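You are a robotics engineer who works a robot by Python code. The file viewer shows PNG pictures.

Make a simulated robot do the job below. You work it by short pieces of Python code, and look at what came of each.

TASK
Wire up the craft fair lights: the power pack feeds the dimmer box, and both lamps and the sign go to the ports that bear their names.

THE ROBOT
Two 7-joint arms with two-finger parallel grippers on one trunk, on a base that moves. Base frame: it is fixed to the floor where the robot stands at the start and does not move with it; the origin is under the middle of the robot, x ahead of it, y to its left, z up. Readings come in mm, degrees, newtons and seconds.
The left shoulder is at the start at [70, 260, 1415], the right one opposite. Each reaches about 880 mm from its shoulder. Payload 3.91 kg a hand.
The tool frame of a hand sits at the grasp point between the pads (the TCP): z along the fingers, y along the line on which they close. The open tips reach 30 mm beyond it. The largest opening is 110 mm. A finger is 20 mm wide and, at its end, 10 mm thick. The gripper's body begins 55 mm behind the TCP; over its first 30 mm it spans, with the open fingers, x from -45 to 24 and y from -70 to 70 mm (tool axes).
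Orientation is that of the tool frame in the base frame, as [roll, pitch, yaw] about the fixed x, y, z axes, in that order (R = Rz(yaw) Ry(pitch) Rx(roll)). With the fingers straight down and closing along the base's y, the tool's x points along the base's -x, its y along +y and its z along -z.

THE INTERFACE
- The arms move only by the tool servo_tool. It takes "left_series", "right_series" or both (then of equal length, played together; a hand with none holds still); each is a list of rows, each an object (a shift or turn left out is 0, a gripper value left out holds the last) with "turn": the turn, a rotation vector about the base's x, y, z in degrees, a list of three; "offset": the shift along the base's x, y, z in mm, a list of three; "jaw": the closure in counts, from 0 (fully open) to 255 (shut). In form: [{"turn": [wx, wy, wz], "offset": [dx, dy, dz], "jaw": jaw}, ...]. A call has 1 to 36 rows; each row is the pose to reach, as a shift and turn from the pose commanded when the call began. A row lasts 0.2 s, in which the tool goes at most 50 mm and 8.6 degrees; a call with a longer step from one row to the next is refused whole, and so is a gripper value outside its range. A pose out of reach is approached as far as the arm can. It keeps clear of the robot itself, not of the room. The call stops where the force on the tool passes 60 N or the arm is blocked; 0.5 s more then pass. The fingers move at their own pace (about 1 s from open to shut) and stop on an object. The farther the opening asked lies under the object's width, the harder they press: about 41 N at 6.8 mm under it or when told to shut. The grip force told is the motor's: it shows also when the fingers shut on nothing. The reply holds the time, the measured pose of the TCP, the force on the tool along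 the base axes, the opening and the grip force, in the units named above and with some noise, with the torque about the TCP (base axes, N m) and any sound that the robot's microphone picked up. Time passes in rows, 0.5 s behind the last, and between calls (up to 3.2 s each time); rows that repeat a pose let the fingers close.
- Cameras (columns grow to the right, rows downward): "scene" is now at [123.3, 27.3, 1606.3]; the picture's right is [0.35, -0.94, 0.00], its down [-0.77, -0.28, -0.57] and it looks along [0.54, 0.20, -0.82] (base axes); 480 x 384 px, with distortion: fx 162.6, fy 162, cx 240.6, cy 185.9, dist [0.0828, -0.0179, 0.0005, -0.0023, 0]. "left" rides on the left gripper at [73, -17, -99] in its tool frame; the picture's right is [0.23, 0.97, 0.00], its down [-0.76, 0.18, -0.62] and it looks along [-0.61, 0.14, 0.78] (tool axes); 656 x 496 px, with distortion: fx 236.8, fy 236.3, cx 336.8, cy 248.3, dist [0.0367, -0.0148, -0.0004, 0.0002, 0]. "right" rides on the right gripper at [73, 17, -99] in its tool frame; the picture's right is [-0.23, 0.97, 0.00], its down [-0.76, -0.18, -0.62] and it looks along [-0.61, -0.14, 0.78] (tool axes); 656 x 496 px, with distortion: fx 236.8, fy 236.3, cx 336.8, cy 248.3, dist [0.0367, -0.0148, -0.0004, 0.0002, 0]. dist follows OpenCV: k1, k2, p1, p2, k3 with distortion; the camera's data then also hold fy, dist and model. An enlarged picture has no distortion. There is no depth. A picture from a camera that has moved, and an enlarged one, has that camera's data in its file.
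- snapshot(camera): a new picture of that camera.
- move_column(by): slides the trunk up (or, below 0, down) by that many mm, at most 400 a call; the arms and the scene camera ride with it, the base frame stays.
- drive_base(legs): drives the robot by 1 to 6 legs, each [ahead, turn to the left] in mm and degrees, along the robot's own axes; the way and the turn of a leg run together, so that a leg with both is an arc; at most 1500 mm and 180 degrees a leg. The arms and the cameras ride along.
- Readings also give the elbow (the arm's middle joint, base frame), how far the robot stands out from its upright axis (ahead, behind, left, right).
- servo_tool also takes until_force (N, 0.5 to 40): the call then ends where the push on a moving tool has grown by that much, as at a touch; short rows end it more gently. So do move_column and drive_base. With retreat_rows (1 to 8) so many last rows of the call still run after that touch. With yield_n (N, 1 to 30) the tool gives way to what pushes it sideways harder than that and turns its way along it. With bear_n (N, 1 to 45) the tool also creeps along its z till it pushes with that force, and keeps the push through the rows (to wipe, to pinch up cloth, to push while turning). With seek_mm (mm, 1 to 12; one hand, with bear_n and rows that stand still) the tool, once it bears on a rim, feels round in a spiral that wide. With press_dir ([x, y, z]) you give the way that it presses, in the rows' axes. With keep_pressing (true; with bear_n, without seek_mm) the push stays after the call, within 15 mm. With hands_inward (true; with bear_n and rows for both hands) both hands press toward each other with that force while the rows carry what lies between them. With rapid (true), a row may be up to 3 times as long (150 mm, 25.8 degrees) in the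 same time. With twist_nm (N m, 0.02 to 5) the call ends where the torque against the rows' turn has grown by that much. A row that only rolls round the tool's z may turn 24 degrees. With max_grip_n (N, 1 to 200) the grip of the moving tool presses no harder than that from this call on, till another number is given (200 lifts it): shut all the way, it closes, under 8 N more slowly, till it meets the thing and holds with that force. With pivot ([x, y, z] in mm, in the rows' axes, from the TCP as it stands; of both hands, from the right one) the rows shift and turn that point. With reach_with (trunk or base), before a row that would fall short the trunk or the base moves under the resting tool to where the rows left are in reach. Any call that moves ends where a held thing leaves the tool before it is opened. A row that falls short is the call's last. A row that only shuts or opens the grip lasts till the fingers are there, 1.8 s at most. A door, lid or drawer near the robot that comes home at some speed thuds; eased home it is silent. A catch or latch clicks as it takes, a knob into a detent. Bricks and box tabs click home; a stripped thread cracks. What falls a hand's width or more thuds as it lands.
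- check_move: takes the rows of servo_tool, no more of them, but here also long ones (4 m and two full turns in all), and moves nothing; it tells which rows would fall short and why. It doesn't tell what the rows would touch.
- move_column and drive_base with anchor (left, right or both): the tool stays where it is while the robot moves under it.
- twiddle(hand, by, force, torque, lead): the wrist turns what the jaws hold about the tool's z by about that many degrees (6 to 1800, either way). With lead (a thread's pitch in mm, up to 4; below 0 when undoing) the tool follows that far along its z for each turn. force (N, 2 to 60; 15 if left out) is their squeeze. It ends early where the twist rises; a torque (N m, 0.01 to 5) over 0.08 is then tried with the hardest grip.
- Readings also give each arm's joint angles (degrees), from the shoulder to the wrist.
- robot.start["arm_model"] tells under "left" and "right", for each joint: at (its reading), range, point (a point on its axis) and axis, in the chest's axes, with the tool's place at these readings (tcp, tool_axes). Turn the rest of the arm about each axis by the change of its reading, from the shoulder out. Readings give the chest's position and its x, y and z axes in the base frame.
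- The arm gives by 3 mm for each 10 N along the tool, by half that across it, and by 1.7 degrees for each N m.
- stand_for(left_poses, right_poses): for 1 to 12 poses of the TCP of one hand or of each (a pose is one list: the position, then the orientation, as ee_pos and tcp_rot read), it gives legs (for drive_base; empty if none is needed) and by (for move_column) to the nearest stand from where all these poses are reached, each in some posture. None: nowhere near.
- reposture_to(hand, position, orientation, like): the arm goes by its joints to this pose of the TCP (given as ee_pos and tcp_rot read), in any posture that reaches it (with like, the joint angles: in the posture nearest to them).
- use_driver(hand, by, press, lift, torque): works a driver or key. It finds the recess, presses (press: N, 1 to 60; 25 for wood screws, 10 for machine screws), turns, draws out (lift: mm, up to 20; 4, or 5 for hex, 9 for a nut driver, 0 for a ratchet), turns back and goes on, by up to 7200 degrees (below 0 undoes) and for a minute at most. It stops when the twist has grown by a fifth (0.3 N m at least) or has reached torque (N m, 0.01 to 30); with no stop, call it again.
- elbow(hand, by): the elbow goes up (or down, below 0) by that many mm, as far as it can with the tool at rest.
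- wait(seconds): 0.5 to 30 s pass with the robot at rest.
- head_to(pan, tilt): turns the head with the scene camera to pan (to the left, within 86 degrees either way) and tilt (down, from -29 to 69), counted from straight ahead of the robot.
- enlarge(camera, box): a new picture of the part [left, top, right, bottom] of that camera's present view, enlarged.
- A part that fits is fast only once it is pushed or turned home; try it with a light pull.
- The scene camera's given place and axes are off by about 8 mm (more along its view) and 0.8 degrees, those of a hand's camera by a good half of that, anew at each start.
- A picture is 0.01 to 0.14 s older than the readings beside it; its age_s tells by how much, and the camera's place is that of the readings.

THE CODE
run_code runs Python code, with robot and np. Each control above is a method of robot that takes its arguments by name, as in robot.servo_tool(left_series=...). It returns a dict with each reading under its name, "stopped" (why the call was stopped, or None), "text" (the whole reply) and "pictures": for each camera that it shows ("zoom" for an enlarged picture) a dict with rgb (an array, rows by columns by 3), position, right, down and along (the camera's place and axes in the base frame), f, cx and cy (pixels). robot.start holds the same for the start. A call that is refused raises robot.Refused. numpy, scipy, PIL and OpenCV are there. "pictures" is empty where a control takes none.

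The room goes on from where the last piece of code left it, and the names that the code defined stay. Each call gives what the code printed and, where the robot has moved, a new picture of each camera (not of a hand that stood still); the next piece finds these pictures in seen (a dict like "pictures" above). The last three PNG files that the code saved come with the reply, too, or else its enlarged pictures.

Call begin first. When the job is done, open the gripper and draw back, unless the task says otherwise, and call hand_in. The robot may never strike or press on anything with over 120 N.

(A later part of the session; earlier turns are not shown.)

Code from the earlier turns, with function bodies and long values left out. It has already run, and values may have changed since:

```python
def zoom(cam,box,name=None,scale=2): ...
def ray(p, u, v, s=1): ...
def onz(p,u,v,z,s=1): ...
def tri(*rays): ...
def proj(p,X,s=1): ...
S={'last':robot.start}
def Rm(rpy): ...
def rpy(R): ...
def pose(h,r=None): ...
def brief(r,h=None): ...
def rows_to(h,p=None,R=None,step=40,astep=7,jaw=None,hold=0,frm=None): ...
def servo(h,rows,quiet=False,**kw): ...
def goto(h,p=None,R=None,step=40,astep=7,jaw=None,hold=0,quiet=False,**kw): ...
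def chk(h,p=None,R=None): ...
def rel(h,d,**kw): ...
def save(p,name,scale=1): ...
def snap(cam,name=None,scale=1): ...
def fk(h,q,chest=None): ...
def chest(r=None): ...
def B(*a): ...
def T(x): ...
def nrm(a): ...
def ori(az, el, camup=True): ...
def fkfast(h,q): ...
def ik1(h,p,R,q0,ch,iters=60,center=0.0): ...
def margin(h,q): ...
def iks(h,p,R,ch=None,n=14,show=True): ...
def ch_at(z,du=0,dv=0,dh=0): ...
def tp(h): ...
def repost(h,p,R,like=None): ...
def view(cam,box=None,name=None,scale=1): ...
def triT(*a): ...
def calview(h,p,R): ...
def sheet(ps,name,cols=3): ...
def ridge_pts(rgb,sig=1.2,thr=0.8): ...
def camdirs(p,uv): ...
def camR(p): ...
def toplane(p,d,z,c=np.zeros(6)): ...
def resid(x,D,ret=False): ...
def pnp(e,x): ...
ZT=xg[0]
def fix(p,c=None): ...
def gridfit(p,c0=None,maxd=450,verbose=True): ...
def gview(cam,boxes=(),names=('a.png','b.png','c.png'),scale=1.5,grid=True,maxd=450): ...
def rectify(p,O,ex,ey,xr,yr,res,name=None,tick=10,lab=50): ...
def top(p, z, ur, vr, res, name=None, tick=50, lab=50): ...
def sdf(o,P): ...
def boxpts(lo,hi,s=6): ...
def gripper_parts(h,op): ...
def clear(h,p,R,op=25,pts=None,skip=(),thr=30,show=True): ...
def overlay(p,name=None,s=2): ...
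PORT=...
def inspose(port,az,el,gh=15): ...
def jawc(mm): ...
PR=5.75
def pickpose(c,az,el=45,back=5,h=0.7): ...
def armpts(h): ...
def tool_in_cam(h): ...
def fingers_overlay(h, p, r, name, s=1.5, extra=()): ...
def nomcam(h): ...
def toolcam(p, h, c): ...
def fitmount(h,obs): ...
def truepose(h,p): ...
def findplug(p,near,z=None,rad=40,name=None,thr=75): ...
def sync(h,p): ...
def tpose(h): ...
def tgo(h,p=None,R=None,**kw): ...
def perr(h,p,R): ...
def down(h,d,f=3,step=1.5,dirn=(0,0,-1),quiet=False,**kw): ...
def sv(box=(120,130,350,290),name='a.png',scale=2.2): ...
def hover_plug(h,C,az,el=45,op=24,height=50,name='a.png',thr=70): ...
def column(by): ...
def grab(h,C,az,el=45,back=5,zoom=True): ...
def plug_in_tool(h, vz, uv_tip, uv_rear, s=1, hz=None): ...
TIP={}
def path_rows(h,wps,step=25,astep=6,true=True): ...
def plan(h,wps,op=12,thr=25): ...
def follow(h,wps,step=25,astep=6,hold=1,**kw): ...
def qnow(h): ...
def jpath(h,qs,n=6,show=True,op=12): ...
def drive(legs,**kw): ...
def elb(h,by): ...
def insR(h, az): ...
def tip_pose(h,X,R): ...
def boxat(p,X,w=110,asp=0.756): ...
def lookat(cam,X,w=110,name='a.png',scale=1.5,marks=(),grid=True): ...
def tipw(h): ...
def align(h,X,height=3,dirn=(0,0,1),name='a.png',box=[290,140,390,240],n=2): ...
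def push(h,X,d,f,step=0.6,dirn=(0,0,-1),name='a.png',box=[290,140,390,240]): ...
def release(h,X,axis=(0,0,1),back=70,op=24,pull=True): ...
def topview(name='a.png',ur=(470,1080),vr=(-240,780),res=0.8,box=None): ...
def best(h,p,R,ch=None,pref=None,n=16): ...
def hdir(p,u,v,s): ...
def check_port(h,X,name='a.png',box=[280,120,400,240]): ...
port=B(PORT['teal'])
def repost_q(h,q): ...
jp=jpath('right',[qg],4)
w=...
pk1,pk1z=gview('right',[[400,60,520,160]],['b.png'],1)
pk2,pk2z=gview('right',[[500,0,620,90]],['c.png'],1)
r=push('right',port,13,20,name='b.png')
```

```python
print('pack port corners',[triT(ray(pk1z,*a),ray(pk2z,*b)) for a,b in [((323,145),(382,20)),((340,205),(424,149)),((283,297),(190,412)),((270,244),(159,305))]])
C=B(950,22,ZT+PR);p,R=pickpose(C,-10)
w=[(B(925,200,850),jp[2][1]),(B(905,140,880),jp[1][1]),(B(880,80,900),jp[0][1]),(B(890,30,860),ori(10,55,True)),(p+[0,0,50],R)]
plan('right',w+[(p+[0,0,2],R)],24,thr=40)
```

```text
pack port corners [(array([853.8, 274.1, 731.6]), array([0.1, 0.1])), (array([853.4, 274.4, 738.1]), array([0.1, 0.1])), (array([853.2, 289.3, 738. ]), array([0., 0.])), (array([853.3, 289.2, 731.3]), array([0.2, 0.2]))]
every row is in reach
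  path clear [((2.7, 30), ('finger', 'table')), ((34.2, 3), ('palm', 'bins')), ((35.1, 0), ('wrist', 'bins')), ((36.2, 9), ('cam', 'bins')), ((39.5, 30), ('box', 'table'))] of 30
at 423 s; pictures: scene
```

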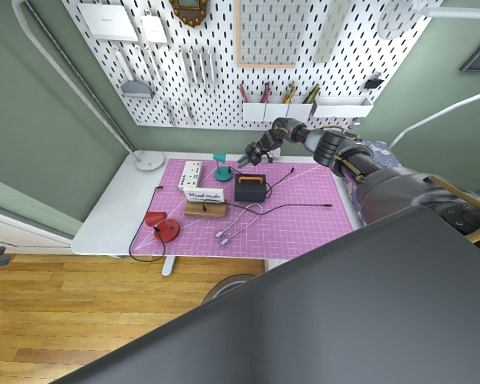

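```python
PORT['pack']=[853.4,281.7,734.8]
follow('right',w[:4],step=20,astep=5,hold=0)
res=hover_plug('right',C,-10)
```

```text
right [924. 200. 848.] err 2.1 0.3 F [-0.3, -0.1, 0.3] op 24.1 j [66, 48, -74, 70, -57, 13, 6] elb [ 727.  -85. 1112.] cz 1214.4
right [906. 140. 882.] err 2.5 0.4 F [-1.0, -0.3, -0.5] op 24.1 j [71, 59, -79, 87, -58, 4, -18] elb [ 708. -148. 1148.] cz 1214.4
right [879.  79. 899.] err 1.3 0.3 F [-1.0, 0.3, 0.3] op 24.1 j [72, 70, -82, 102, -56, -6, -46] elb [ 674. -203. 1172.] cz 1214.4
right [892.  30. 861.] err 1.8 0.4 F [-0.1, 0.6, -0.1] op 24.1 j [66, 72, -88, 109, -44, -38, -53] elb [ 657. -215. 1160.] cz 1216.5
right pos [910.9, 188.7, 768.5] rot [179.6, -44.9, 0.0] F [0.0, 0.0, 0.3] T [0.03, 0.02, -0.03] open 24.1 gf 0.1
    j [54.8, 59.5, -91.2, 93.5, -24.9, -56.1, -48.2] elb [694.8, -40.3, 1087.4]
    ["right joints allow a turn about the tool's z of: [360.0, -160.0]"]
gridfit right [ 2.76 -1.82  0.61 -0.02 -0.13  0.04] n 966 998 med 0.14
no plug
   clear [(47.8, 'finger', 'table')]
at 432 s; pictures: scene, right, b.png, a.png
```

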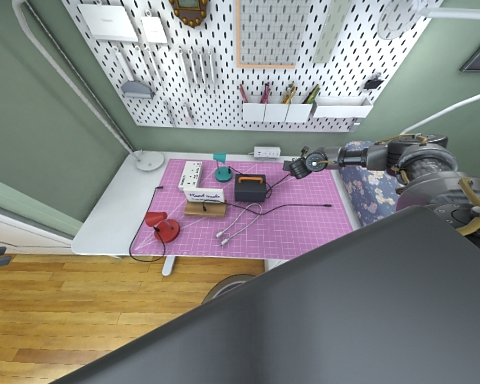

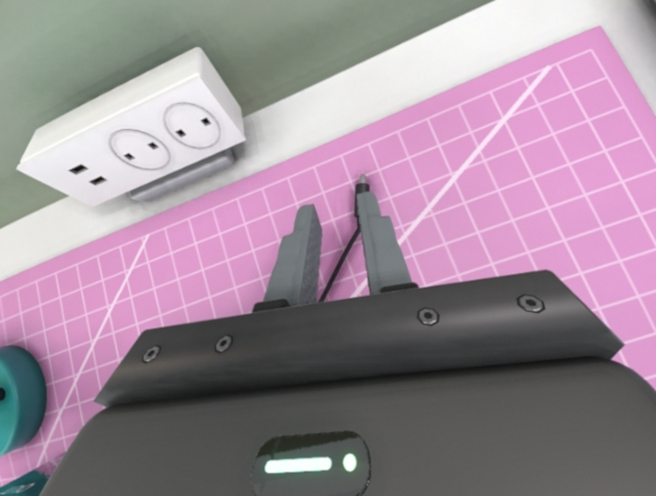

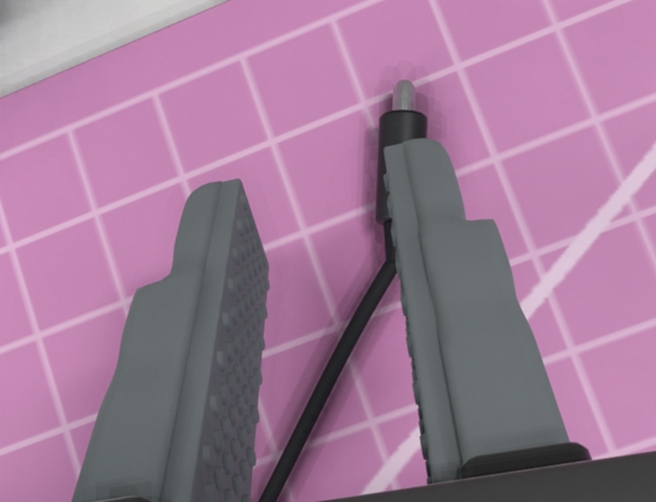

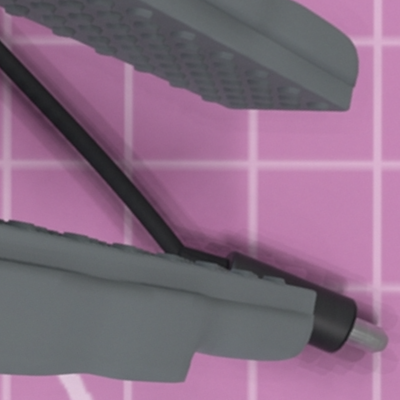

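```python
res=hover_plug('right',B(967,2,ZT+PR),-25)
```

```text
right pos [933.0, 177.6, 772.1] rot [-179.5, -44.7, -15.7] F [0.7, -0.7, 0.0] T [-0.01, -0.01, 0.02] open 24.1 gf 0.1
    j [53.9, 54.0, -81.5, 85.0, -45.0, -60.4, -28.8] elb [701.5, -7.8, 1074.2]
    ["right joints allow a turn about the tool's z of: [360.0, -180.0]"]
gridfit right [ 2.25 -1.05  0.11  0.   -0.07 -0.  ] n 718 713 med 0.12
plug [965.7   2.1 698.6] az -22.6 len 30.3 wid 11.2
   clear [(50.4, 'finger', 'table')]
at 433 s; pictures: scene, right, b.png, a.png
```

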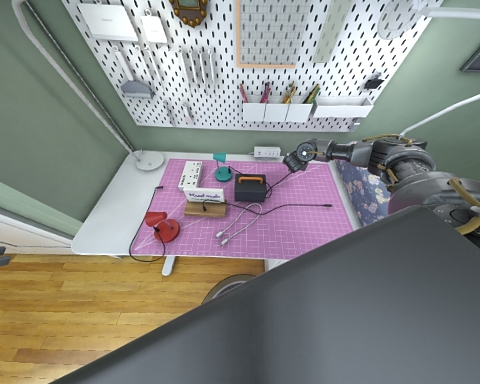

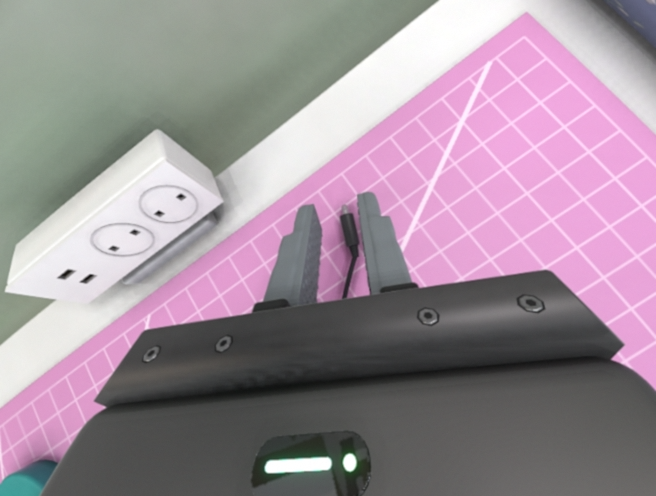

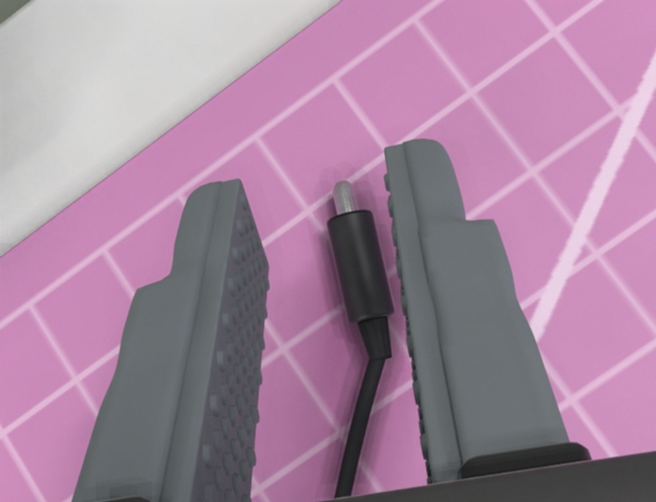

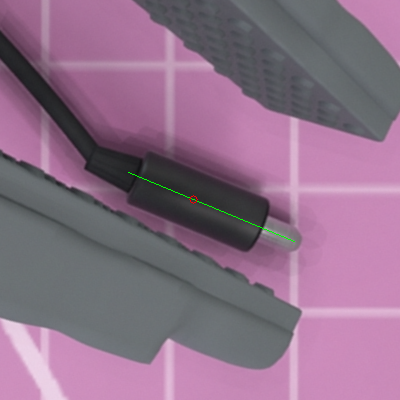

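```python
C,az=res
v,vz=grab('right',C,az)
r=servo('right',[{'offset':(B(-3,2,6)*i).tolist()} for i in range(1,9)])
gb=view('right',[290,160,390,260],'b.png',1)
```

```text
gridfit right [ 1.34 -1.86  2.09 -0.04 -0.07  0.01] n 902 917 med 0.14
  err(table frame) [0.6 0.9 0.6] [-0.2 -0.   0.2]
touch: True [-1.3, -0.5, 0.0]
  err(table frame) [ 1.4 -0.7 -1.1] [-0.2 -0.1 -0.2]
right pos [932.5, 176.1, 720.5] rot [179.8, -45.1, -12.7] F [0.2, 0.7, 0.9] T [0.02, 0.02, 0.03] open 10.6 gf 40.9
    j [52.1, 51.6, -89.4, 78.9, -29.6, -56.9, -37.2] elb [699.6, 1.6, 1056.3]
    ["right joints allow a turn about the tool's z of: [360.0, -180.0]"]
gridfit right [ 1.48 -0.5   0.64  0.05 -0.13 -0.01] n 971 969 med 0.13
right pos [906.1, 186.2, 769.0] rot [179.8, -45.0, -12.7] F [-0.6, 0.3, 0.8] T [0.01, -0.03, 0.0] open 10.6 gf 40.9
    j [51.6, 54.3, -80.1, 90.4, -46.9, -64.2, -27.6] elb [698.5, -12.8, 1067.7]
    ["right joints allow a turn about the tool's z of: [360.0, -180.0]"]
at 441 s; pictures: scene, right, a.png, b.png
```

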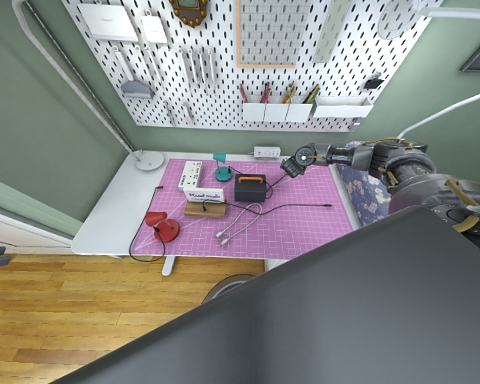

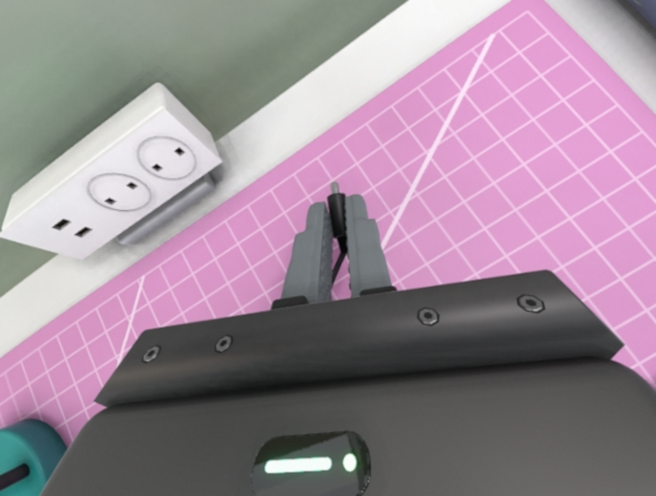

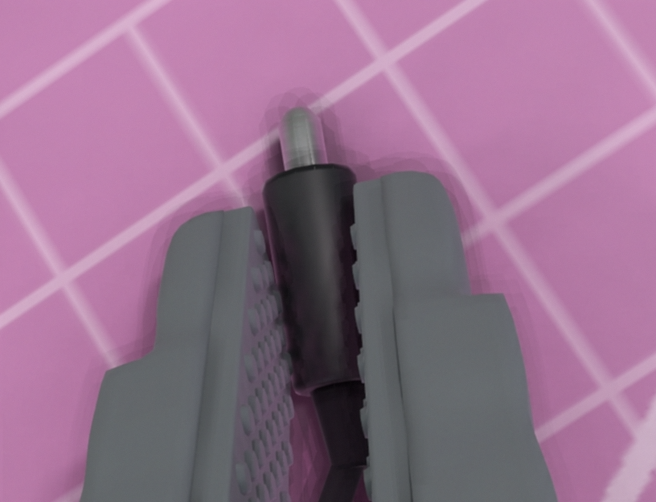

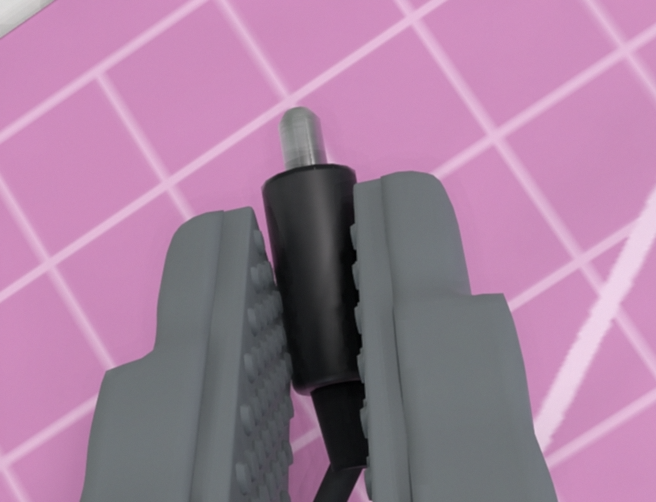

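```python
tip,ax=plug_in_tool('right',vz,(299,108),(349,464));print(tip,ax)
TIP['right']=(tip*[1,0,1],nrm(ax*[1,0,1]))
RS=insR('right',35);port=B(PORT['dT'])
qm=best('right',B(900,230,1150),ori(30,45,False),pref=np.array([90,30,-100,90,-50,-20,80]))
jp=jpath('right',[qm],6)
w=[(B(900,40,880),jp[0][1]),(B(895,80,980),jp[1][1]),(B(895,120,1060),jp[2][1]),(B(895,160,1110),jp[3][1]),(B(900,200,1140),jp[4][1]),(B(900,230,1150),jp[5][1])]
plan('right',w,thr=60)
```

```text
[13.37  0.37 45.91] [0.71 0.03 0.71]
  best margin 15 [116.  50. -99. 113. -69. -19. 147.] elbow [ 720.  -97. 1327.]
[950.  90. 830.] az -8 el 46 plug dir [ 0.83 -0.55 -0.12] elb [ 709. -122. 1102.] []
[961. 144. 897.] az 5 el 46 plug dir [ 0.71 -0.61 -0.35] elb [ 726. -110. 1142.] []
[959. 185. 966.] az 15 el 45 plug dir [ 0.56 -0.57 -0.61] elb [ 736. -102. 1187.] [(29.6, 'finger', 'bins')]
[ 947.  213. 1033.] az 23 el 45 plug dir [ 0.38 -0.43 -0.82] elb [ 739.  -96. 1233.] []
[ 926.  228. 1094.] az 28 el 45 plug dir [ 0.18 -0.23 -0.96] elb [ 734.  -95. 1281.] []
[ 900.  230. 1150.] az 30 el 45 plug dir [ 0.  0. -1.] elb [ 720.  -97. 1327.] []
every row is in reach
  path clear [] of 28
at 441 s; pictures: scene
```

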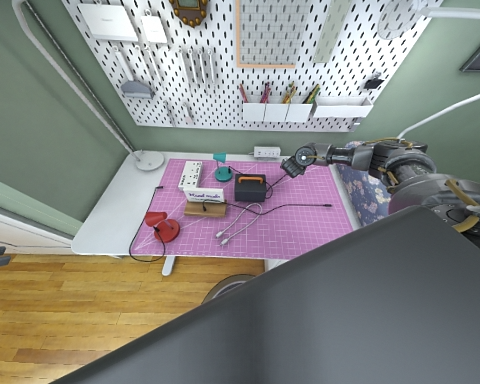

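```python
follow('right',w[:3],step=14,astep=4,hold=0)
lookat('scene',B(880,200,820),150,'a.png',2);
follow('right',w[3:4],step=14,astep=4,hold=0)
lookat('scene',B(880,200,850),150,'b.png',2);
```

```text
right [902.  41. 880.] err 1.8 0.2 F [1.0, 0.1, -0.7] op 10.6 j [51, 62, -62, 110, -70, -60, 11] elb [ 674. -177. 1102.] cz 1214.6
right [893.  79. 980.] err 2.5 0.2 F [-0.3, 0.2, 0.2] op 10.6 j [83, 64, -86, 120, -76, -46, 51] elb [ 699. -172. 1197.] cz 1216.7
right [ 897.  123. 1061.] err 3.4 0.3 F [0.3, -0.2, -0.3] op 10.6 j [103, 62, -96, 122, -74, -33, 78] elb [ 704. -159. 1258.] cz 1213.0
right [ 894.  158. 1108.] err 3.3 0.2 F [0.1, -0.6, -0.2] op 10.6 j [109, 59, -96, 121, -74, -26, 101] elb [ 707. -150. 1287.] cz 1213.6
at 450 s; pictures: scene, right, a.png, b.png
```

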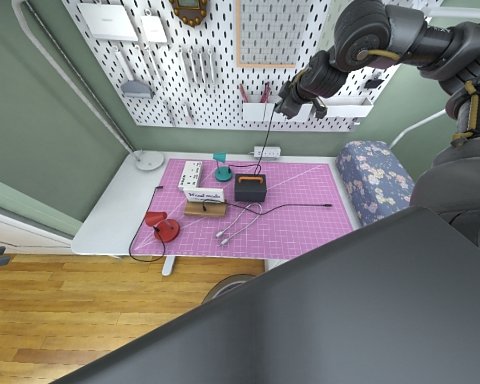

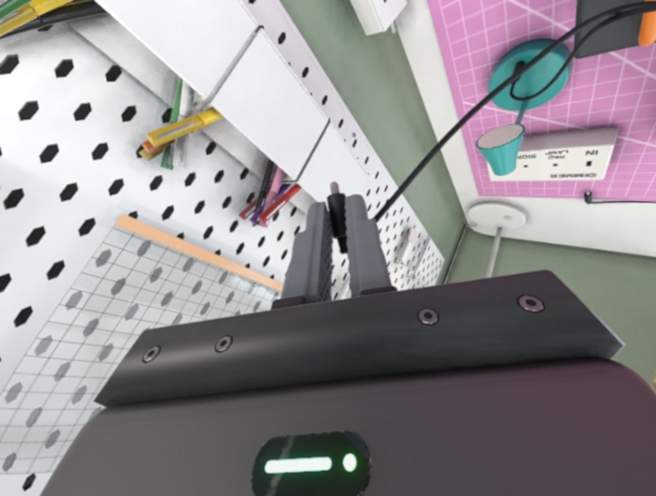

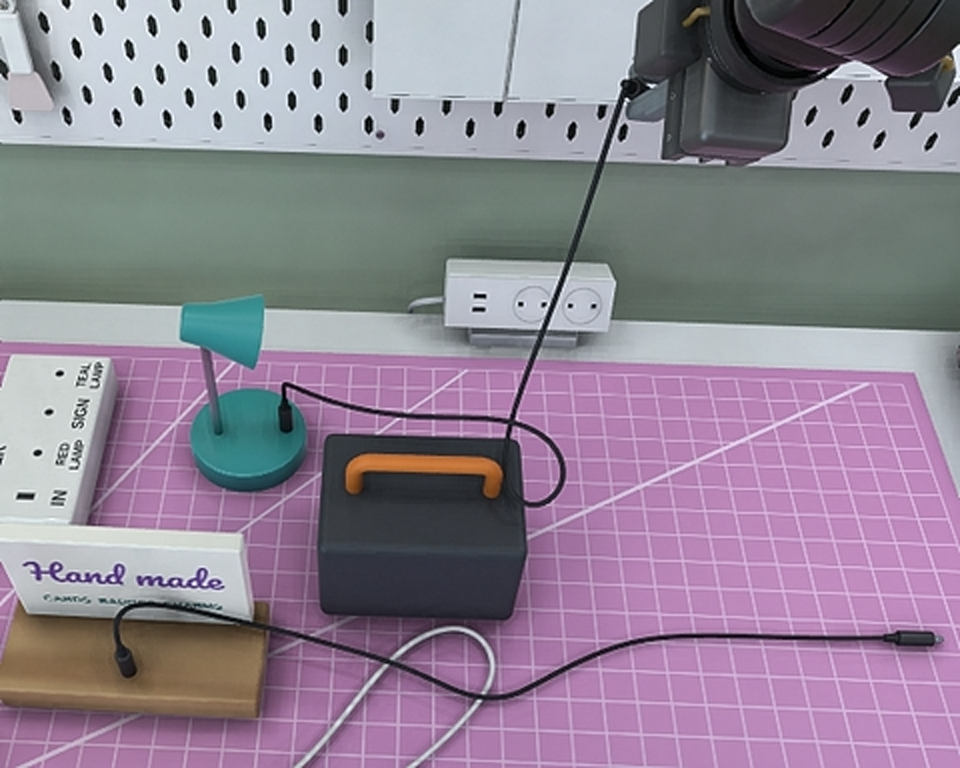

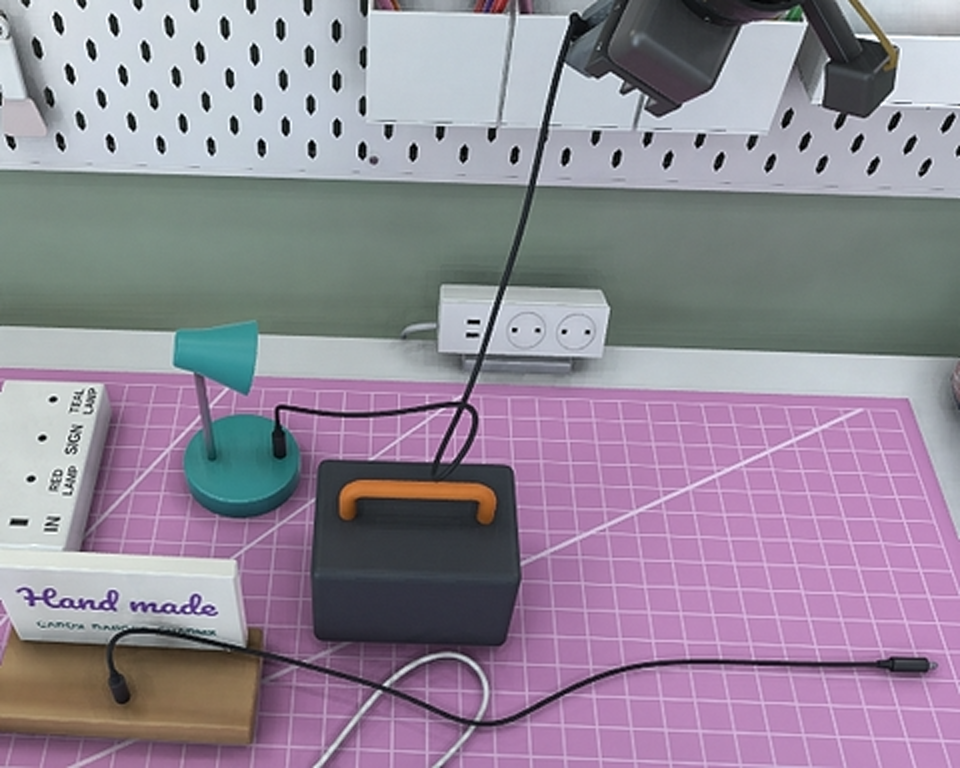

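```python
follow('right',w[4:],step=14,astep=4,hold=0)
lookat('scene',B(900,280,850),150,'a.png',2);
tp_=lambda u,v,z,R=RS:(tip_pose('right',B(u,v,z),R),R)
w=[tp_(965,340,1120),tp_(1005,400,1040),tp_(1012,470,950),tp_(995,540,870),tp_(960,561,800),tp_(*(np.array(PORT['dT'])+[0,0,14]))]
plan('right',w+[tp_(*(np.array(PORT['dT'])+[0,0,-10]))],thr=50)
```

```text
right [ 899.  201. 1141.] err 2.0 0.3 F [-0.3, -0.4, -0.7] op 10.6 j [113, 54, -96, 116, -72, -22, 123] elb [ 718. -119. 1309.] cz 1214.9
right [ 901.  230. 1151.] err 1.5 0.4 F [1.2, 0.1, -0.4] op 10.6 j [113, 50, -95, 113, -72, -19, 146] elb [ 724.  -94. 1321.] cz 1215.3
right hand would fall short: row 17 (row 17: the arm is stretched; short by 9.0 mm and 0.0 degrees; the last pose is in reach with the trunk moved by -150.0 mm; with reach_with the robot looks for a place from which the rows are in reach)
  path clear [((3.7, 33), ('finger', 'dimmer')), ((18.5, 32), ('palm', 'tealshade')), ((29.0, 32), ('palm', 'tealstem')), ((30.0, 10), ('palm', 'bins')), ((39.5, 17), ('finger', 'peg')), ((41.9, 33), ('cam', 'dimmer'))] of 33
at 455 s; pictures: scene, right, a.png
```

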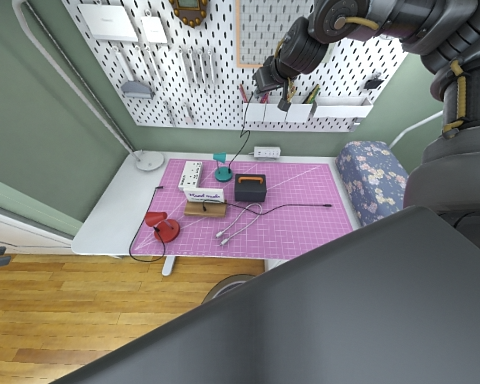

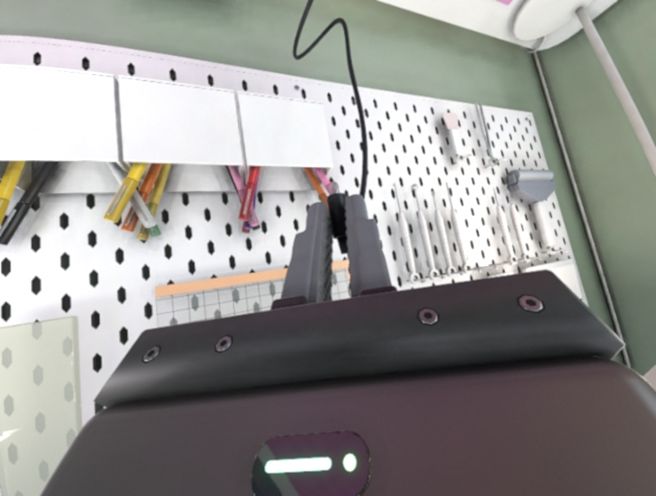

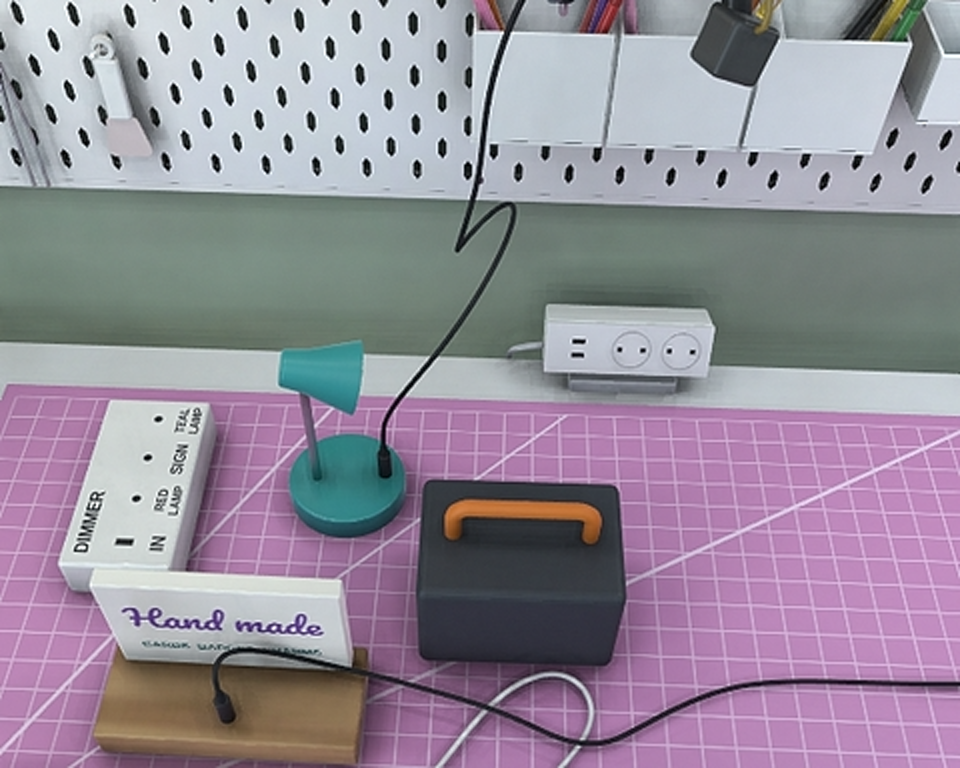

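```python
drive([[0,8]])
r=robot.head_to(pan=-25,tilt=52);S['last']=r
follow('right',[(B(950,345,1165),RS)],step=12,hold=0)
column(-100)
w=[tp_(1000,400,1000),tp_(1010,470,940),tp_(995,540,870),tp_(960,561,800),tp_(*(np.array(PORT['dT'])+[0,0,14]))]
plan('right',w+[tp_(*(np.array(PORT['dT'])+[0,0,-10]))],thr=50)
lookat('scene',B(930,380,850),170,'a.png',2);
```

```text
chest [ 215.  253. 1216.] hd 33.2 L [326. 857. 997.] R [ 896.  331. 1151.] None
right [ 951.  347. 1166.] err 2.1 0.3 F [-0.4, 0.7, -0.8] op 10.6 j [112, 45, -95, 98, -70, -18, 138] elb [ 777.    7. 1323.] cz 1214.9
chest [ 214.  252. 1119.] L [327. 857. 899.] R [ 951.  348. 1065.] None
every row is in reach
  path clear [((3.7, 23), ('finger', 'dimmer')), ((18.5, 22), ('palm', 'tealshade')), ((29.0, 22), ('palm', 'tealstem')), ((34.3, 2), ('palm', 'bins')), ((41.5, 7), ('finger', 'peg')), ((41.9, 23), ('cam', 'dimmer'))] of 23
at 461 s; pictures: scene, right, left, a.png
```

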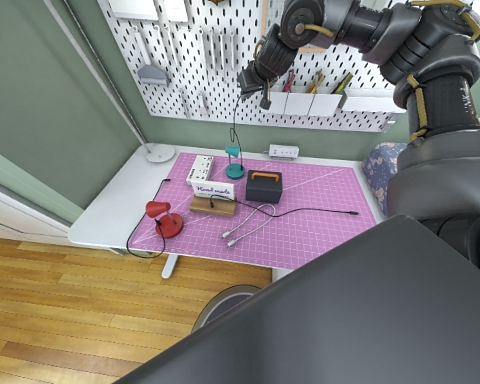

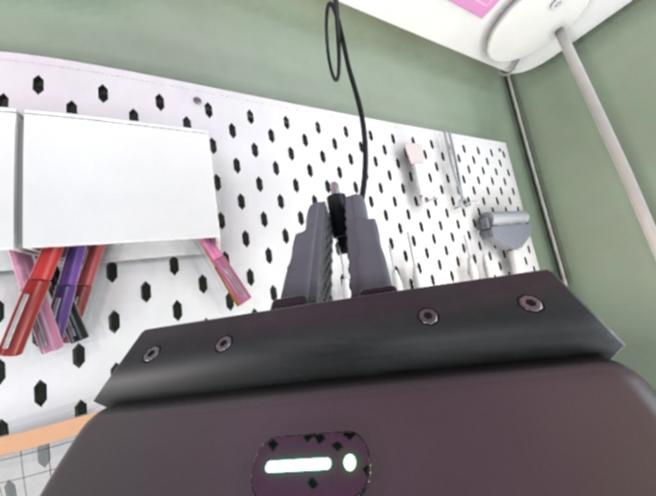

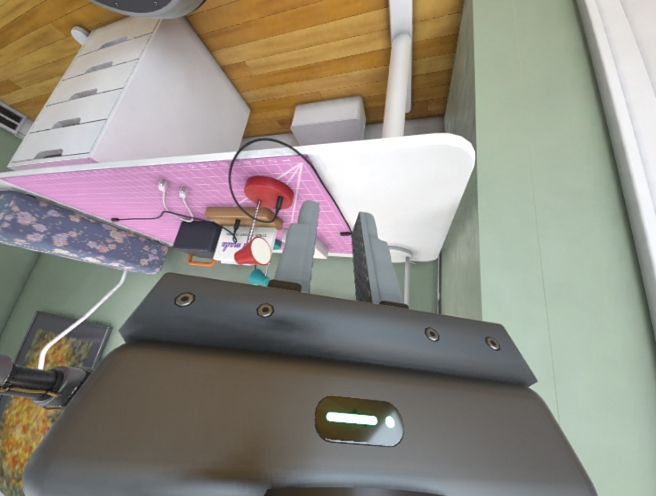

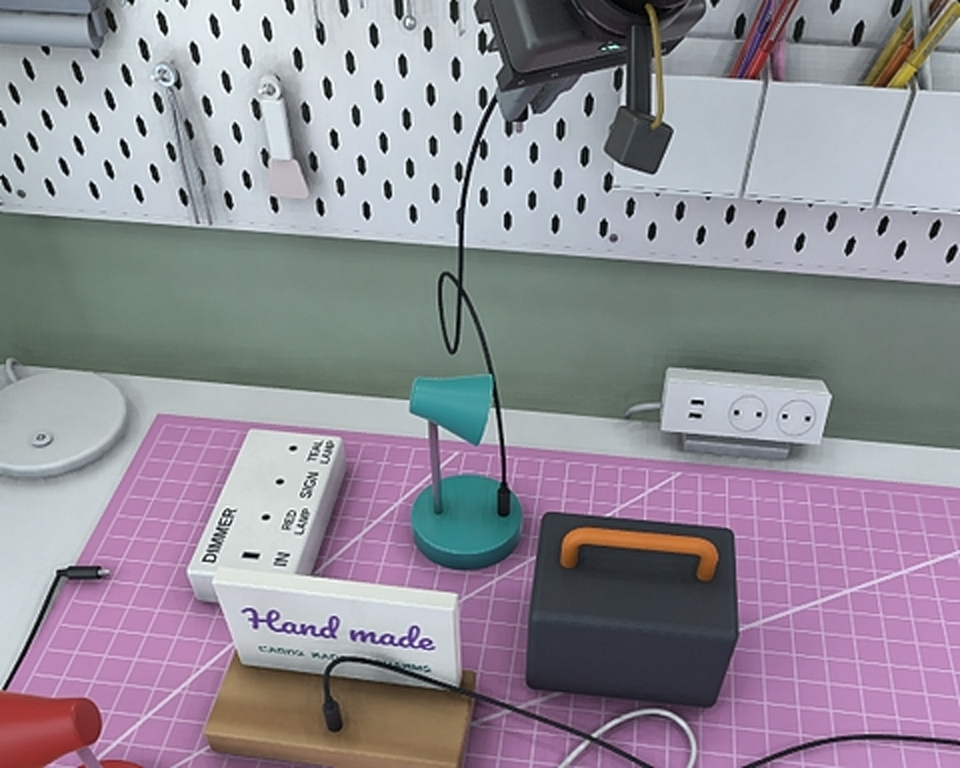

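```python
w=[tp_(1005,385,960),tp_(1015,420,890),tp_(1015,480,870)]
plan('right',w,thr=50)
```

```text
every row is in reach
  path clear [((21.9, 3), ('palm', 'bins')), ((36.5, 7), ('finger', 'peg')), ((41.5, 7), ('finger', 'wall'))] of 11
at 461 s; pictures: scene
```

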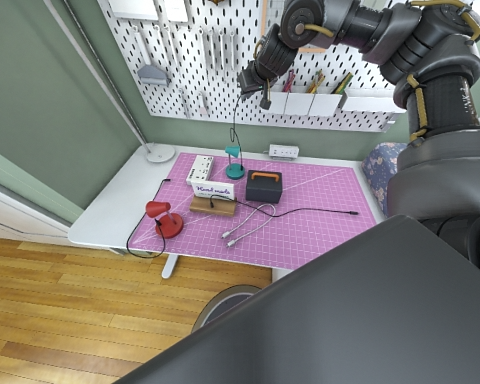

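```python
w=[tp_(985,400,985),tp_(1005,415,930),tp_(1012,440,885)]
plan('right',w,thr=50)
follow('right',w,step=10,hold=0)
lookat('scene',B(950,430,800),130,'a.png',2);
```

```text
every row is in reach
  path clear [((39.5, 9), ('finger', 'peg')), ((42.7, 5), ('palm', 'bins')), ((44.5, 9), ('finger', 'wall'))] of 9
right [ 966.  387. 1026.] err 0.9 0.2 F [-0.1, -0.3, -0.1] op 10.6 j [107, 40, -97, 91, -64, -21, 136] elb [ 784.   47. 1203.] cz 1118.7
right [986. 401. 973.] err 1.5 0.4 F [0.5, -0.3, -0.1] op 10.6 j [100, 38, -98, 86, -56, -24, 130] elb [ 790.   65. 1168.] cz 1118.7
right [994. 425. 926.] err 2.0 0.4 F [-0.1, -0.5, -0.6] op 10.6 j [96, 35, -100, 81, -50, -24, 128] elb [ 790.   89. 1145.] cz 1115.8
at 466 s; pictures: scene, right, a.png
```

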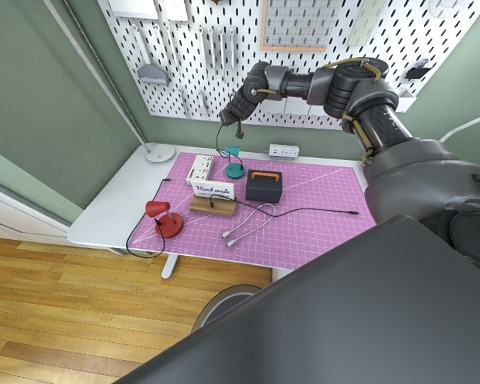

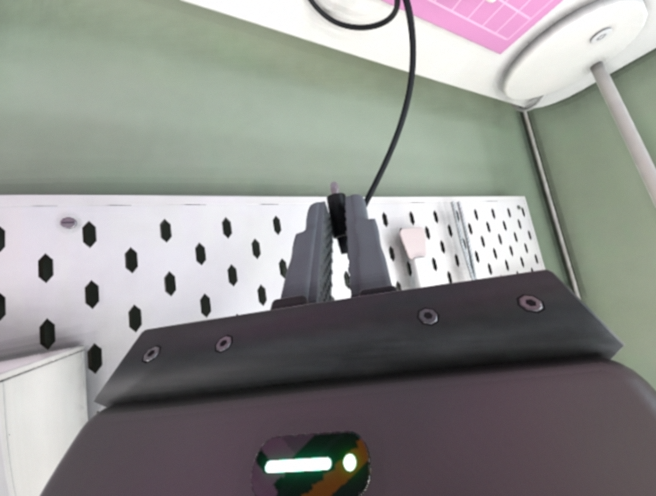

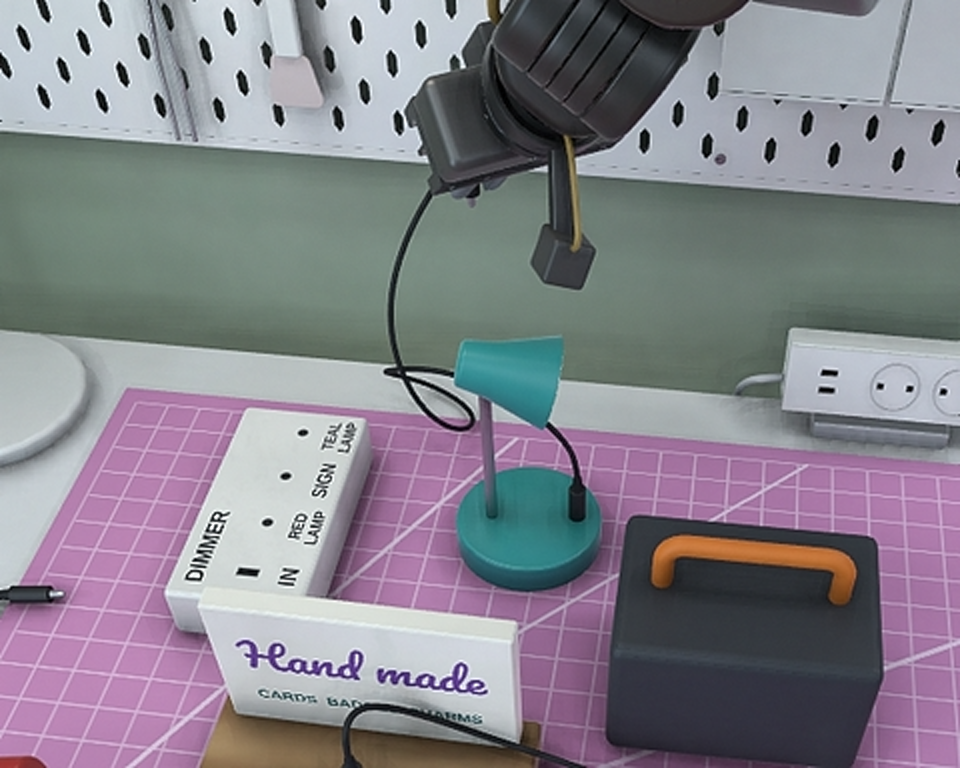

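```python
w=[tp_(1005,520,875),tp_(985,565,830),tp_(960,565,790),tp_(*(np.array(PORT['dT'])+[0,0,14]))]
plan('right',w+[tp_(*(np.array(PORT['dT'])+[0,0,-10]))],thr=50)
follow('right',w[:3],step=10,hold=0)
v,=gview('right');sync('right',v)
clear('right',*tpose('right'),pts=armpts('right'),thr=60)
lookat('scene',B(950,480,800),130,'b.png',2);
```

```text
every row is in reach
  path clear [((3.7, 16), ('finger', 'dimmer')), ((18.5, 15), ('palm', 'tealshade')), ((29.0, 15), ('palm', 'tealstem')), ((40.2, 0), ('finger', 'peg')), ((41.9, 16), ('cam', 'dimmer')), ((43.8, 16), ('finger', 'table'))] of 16
right [987. 508. 916.] err 2.0 0.3 F [-0.5, -0.2, 0.2] op 10.6 j [94, 22, -100, 67, -49, -24, 127] elb [ 781.  174. 1139.] cz 1118.0
right [967. 550. 873.] err 2.1 0.2 F [-0.4, -0.4, 0.9] op 10.6 j [91, 15, -103, 61, -46, -24, 129] elb [ 763.  215. 1109.] cz 1111.2
right [940. 553. 831.] err 1.5 0.4 F [0.0, -0.2, 0.0] op 10.6 j [87, 15, -103, 65, -44, -29, 131] elb [ 764.  218. 1085.] cz 1111.2
gridfit right [ 2.59  0.25  1.79 -0.11 -0.11 -0.03] n 216 246 med 0.09
   clear [(42.5, 'palm', 'tealshade'), (55.6, 'palm', 'tealstem')]
at 472 s; pictures: scene, right, b.png
```

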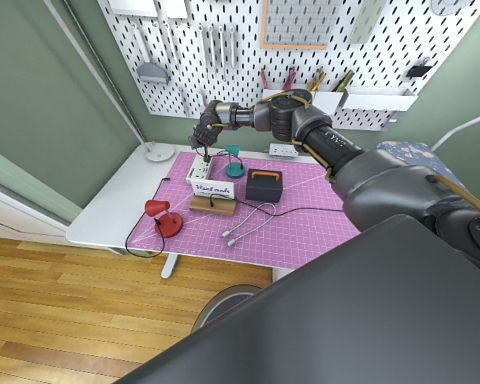

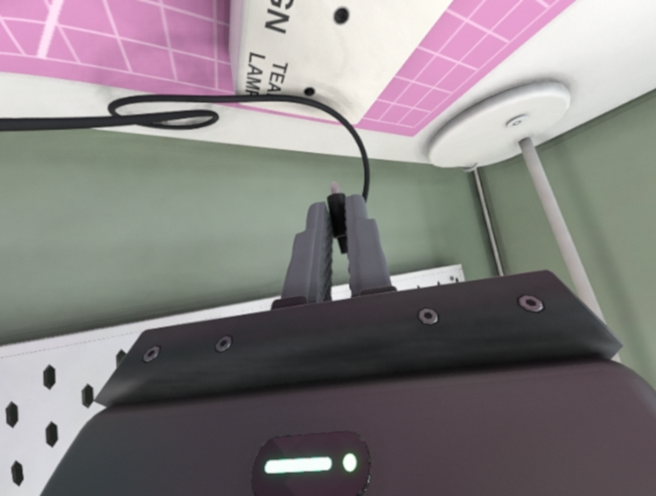

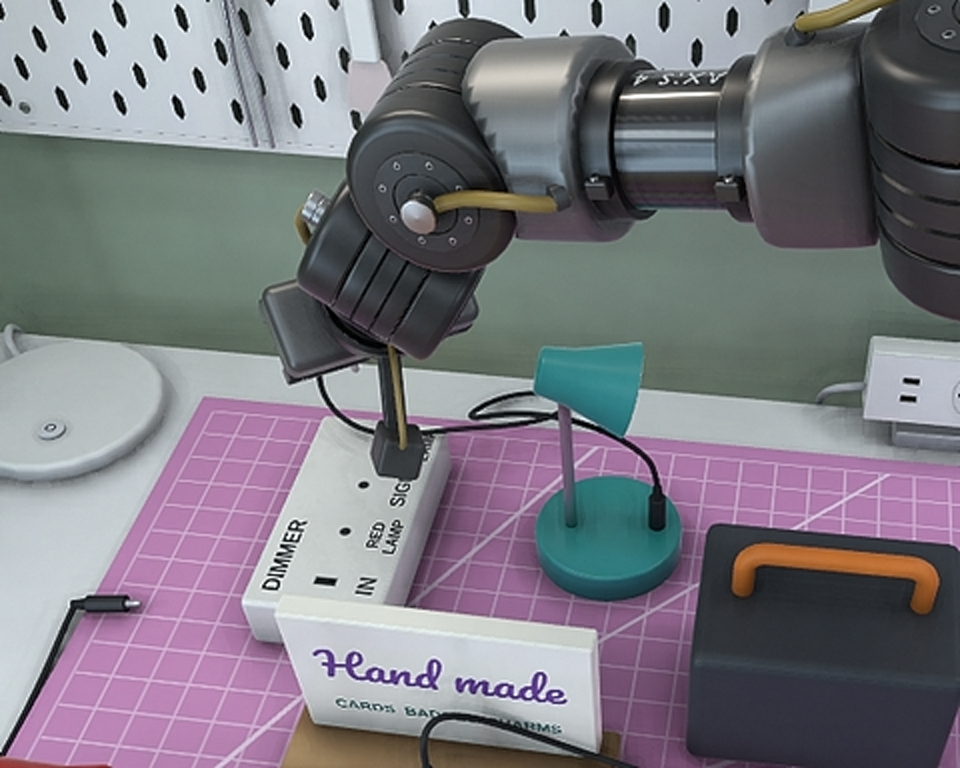

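```python
follow('right',w[3:],step=8,hold=1)
vz=check_port('right',port,box=[270,100,410,240])
clear('right',*tpose('right'),pts=armpts('right'),thr=60)
```

```text
right [937. 548. 788.] err 1.2 0.4 F [0.2, -0.3, 0.7] op 10.6 j [84, 16, -105, 65, -39, -30, 130] elb [ 765.  209. 1060.] cz 1108.9
gridfit right [ 2.22 -0.86  2.91 -0.03  0.    0.02] n 311 337 med 0.14
 tip-port [ 0.15  0.47 13.25] axis [-0.01  0.01 -1.  ]
mark [435.7 328.9]
mark [457.8 436.4]
   clear [(19.3, 'palm', 'tealshade'), (26.8, 'finger', 'dimmer'), (29.8, 'palm', 'tealstem'), (59.1, 'wrist', 'tealshade')]
at 473 s; pictures: scene, right, a.png
```

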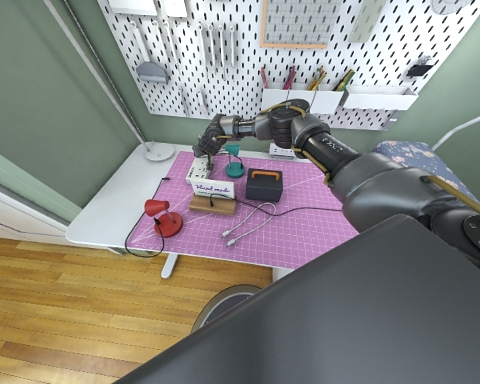

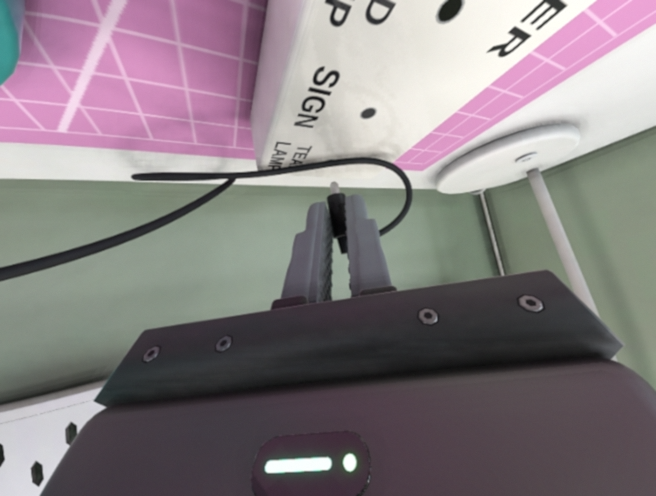

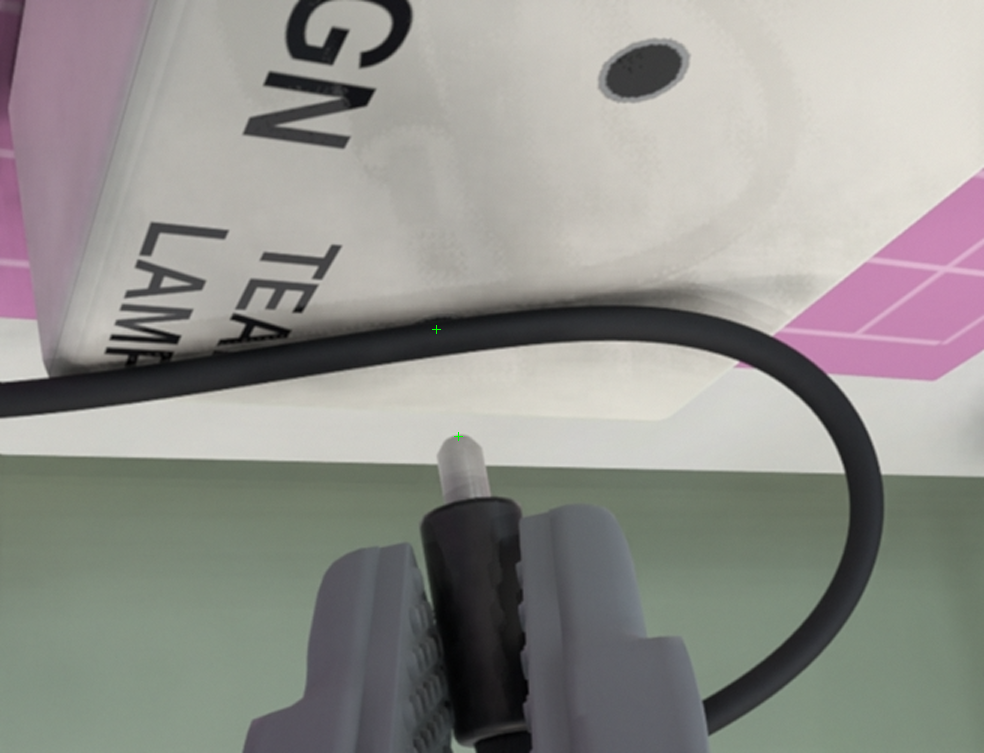

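```python
R2=insR('right',10)
w=[tp_(956,563,800),tp_(995,570,800,R2),tp_(995,563,752,R2),tp_(956.3,561.1,747,R2)]
plan('right',w+[tp_(*(np.array(PORT['dT'])+[0,0,-10]),R2)],thr=50)
```

```text
every row is in reach
  path clear [((3.7, 14), ('finger', 'dimmer')), ((24.9, 0), ('palm', 'tealshade')), ((35.5, 14), ('cam', 'dimmer')), ((35.9, 0), ('palm', 'tealstem')), ((40.7, 14), ('cam', 'sign')), ((43.8, 14), ('finger', 'table'))] of 14
at 473 s; pictures: scene
```

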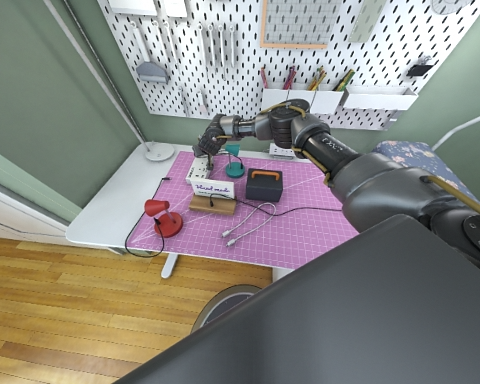

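```python
follow('right',w,step=8,astep=4,hold=1)
vz=check_port('right',port,box=[270,100,410,240])
clear('right',*tpose('right'),pts=armpts('right'),thr=60)
```

```text
right [938. 551. 844.] err 2.2 0.3 F [1.0, 0.0, -0.1] op 10.6 j [88, 16, -102, 68, -46, -31, 132] elb [ 768.  209. 1092.] cz 1111.9
right [973. 566. 842.] err 0.5 0.3 F [0.1, -0.3, -0.7] op 10.6 j [86, -1, -99, 34, -56, -33, 143] elb [ 711.  310. 1074.] cz 1107.8
right [972. 559. 793.] err 0.8 0.2 F [0.1, 0.6, 0.3] op 10.6 j [81, -1, -100, 34, -51, -34, 141] elb [ 705.  307. 1044.] cz 1107.8
right [934. 555. 790.] err 2.4 0.5 F [-0.1, -0.5, -0.5] op 10.6 j [82, 2, -100, 48, -57, -40, 151] elb [ 718.  285. 1050.] cz 1109.0
gridfit right [ 2.22  0.01  2.16  0.07 -0.18 -0.05] n 329 335 med 0.12
 tip-port [-1.53 -1.8  13.5 ] axis [-0.01  0.   -1.  ]
mark [454.3 331.9]
mark [457.8 436.4]
   clear [(27.2, 'finger', 'dimmer'), (43.4, 'cam', 'sign'), (58.5, 'palm', 'tealshade'), (60.0, 'cam', 'dimmer')]
at 481 s; pictures: scene, right, a.png
```

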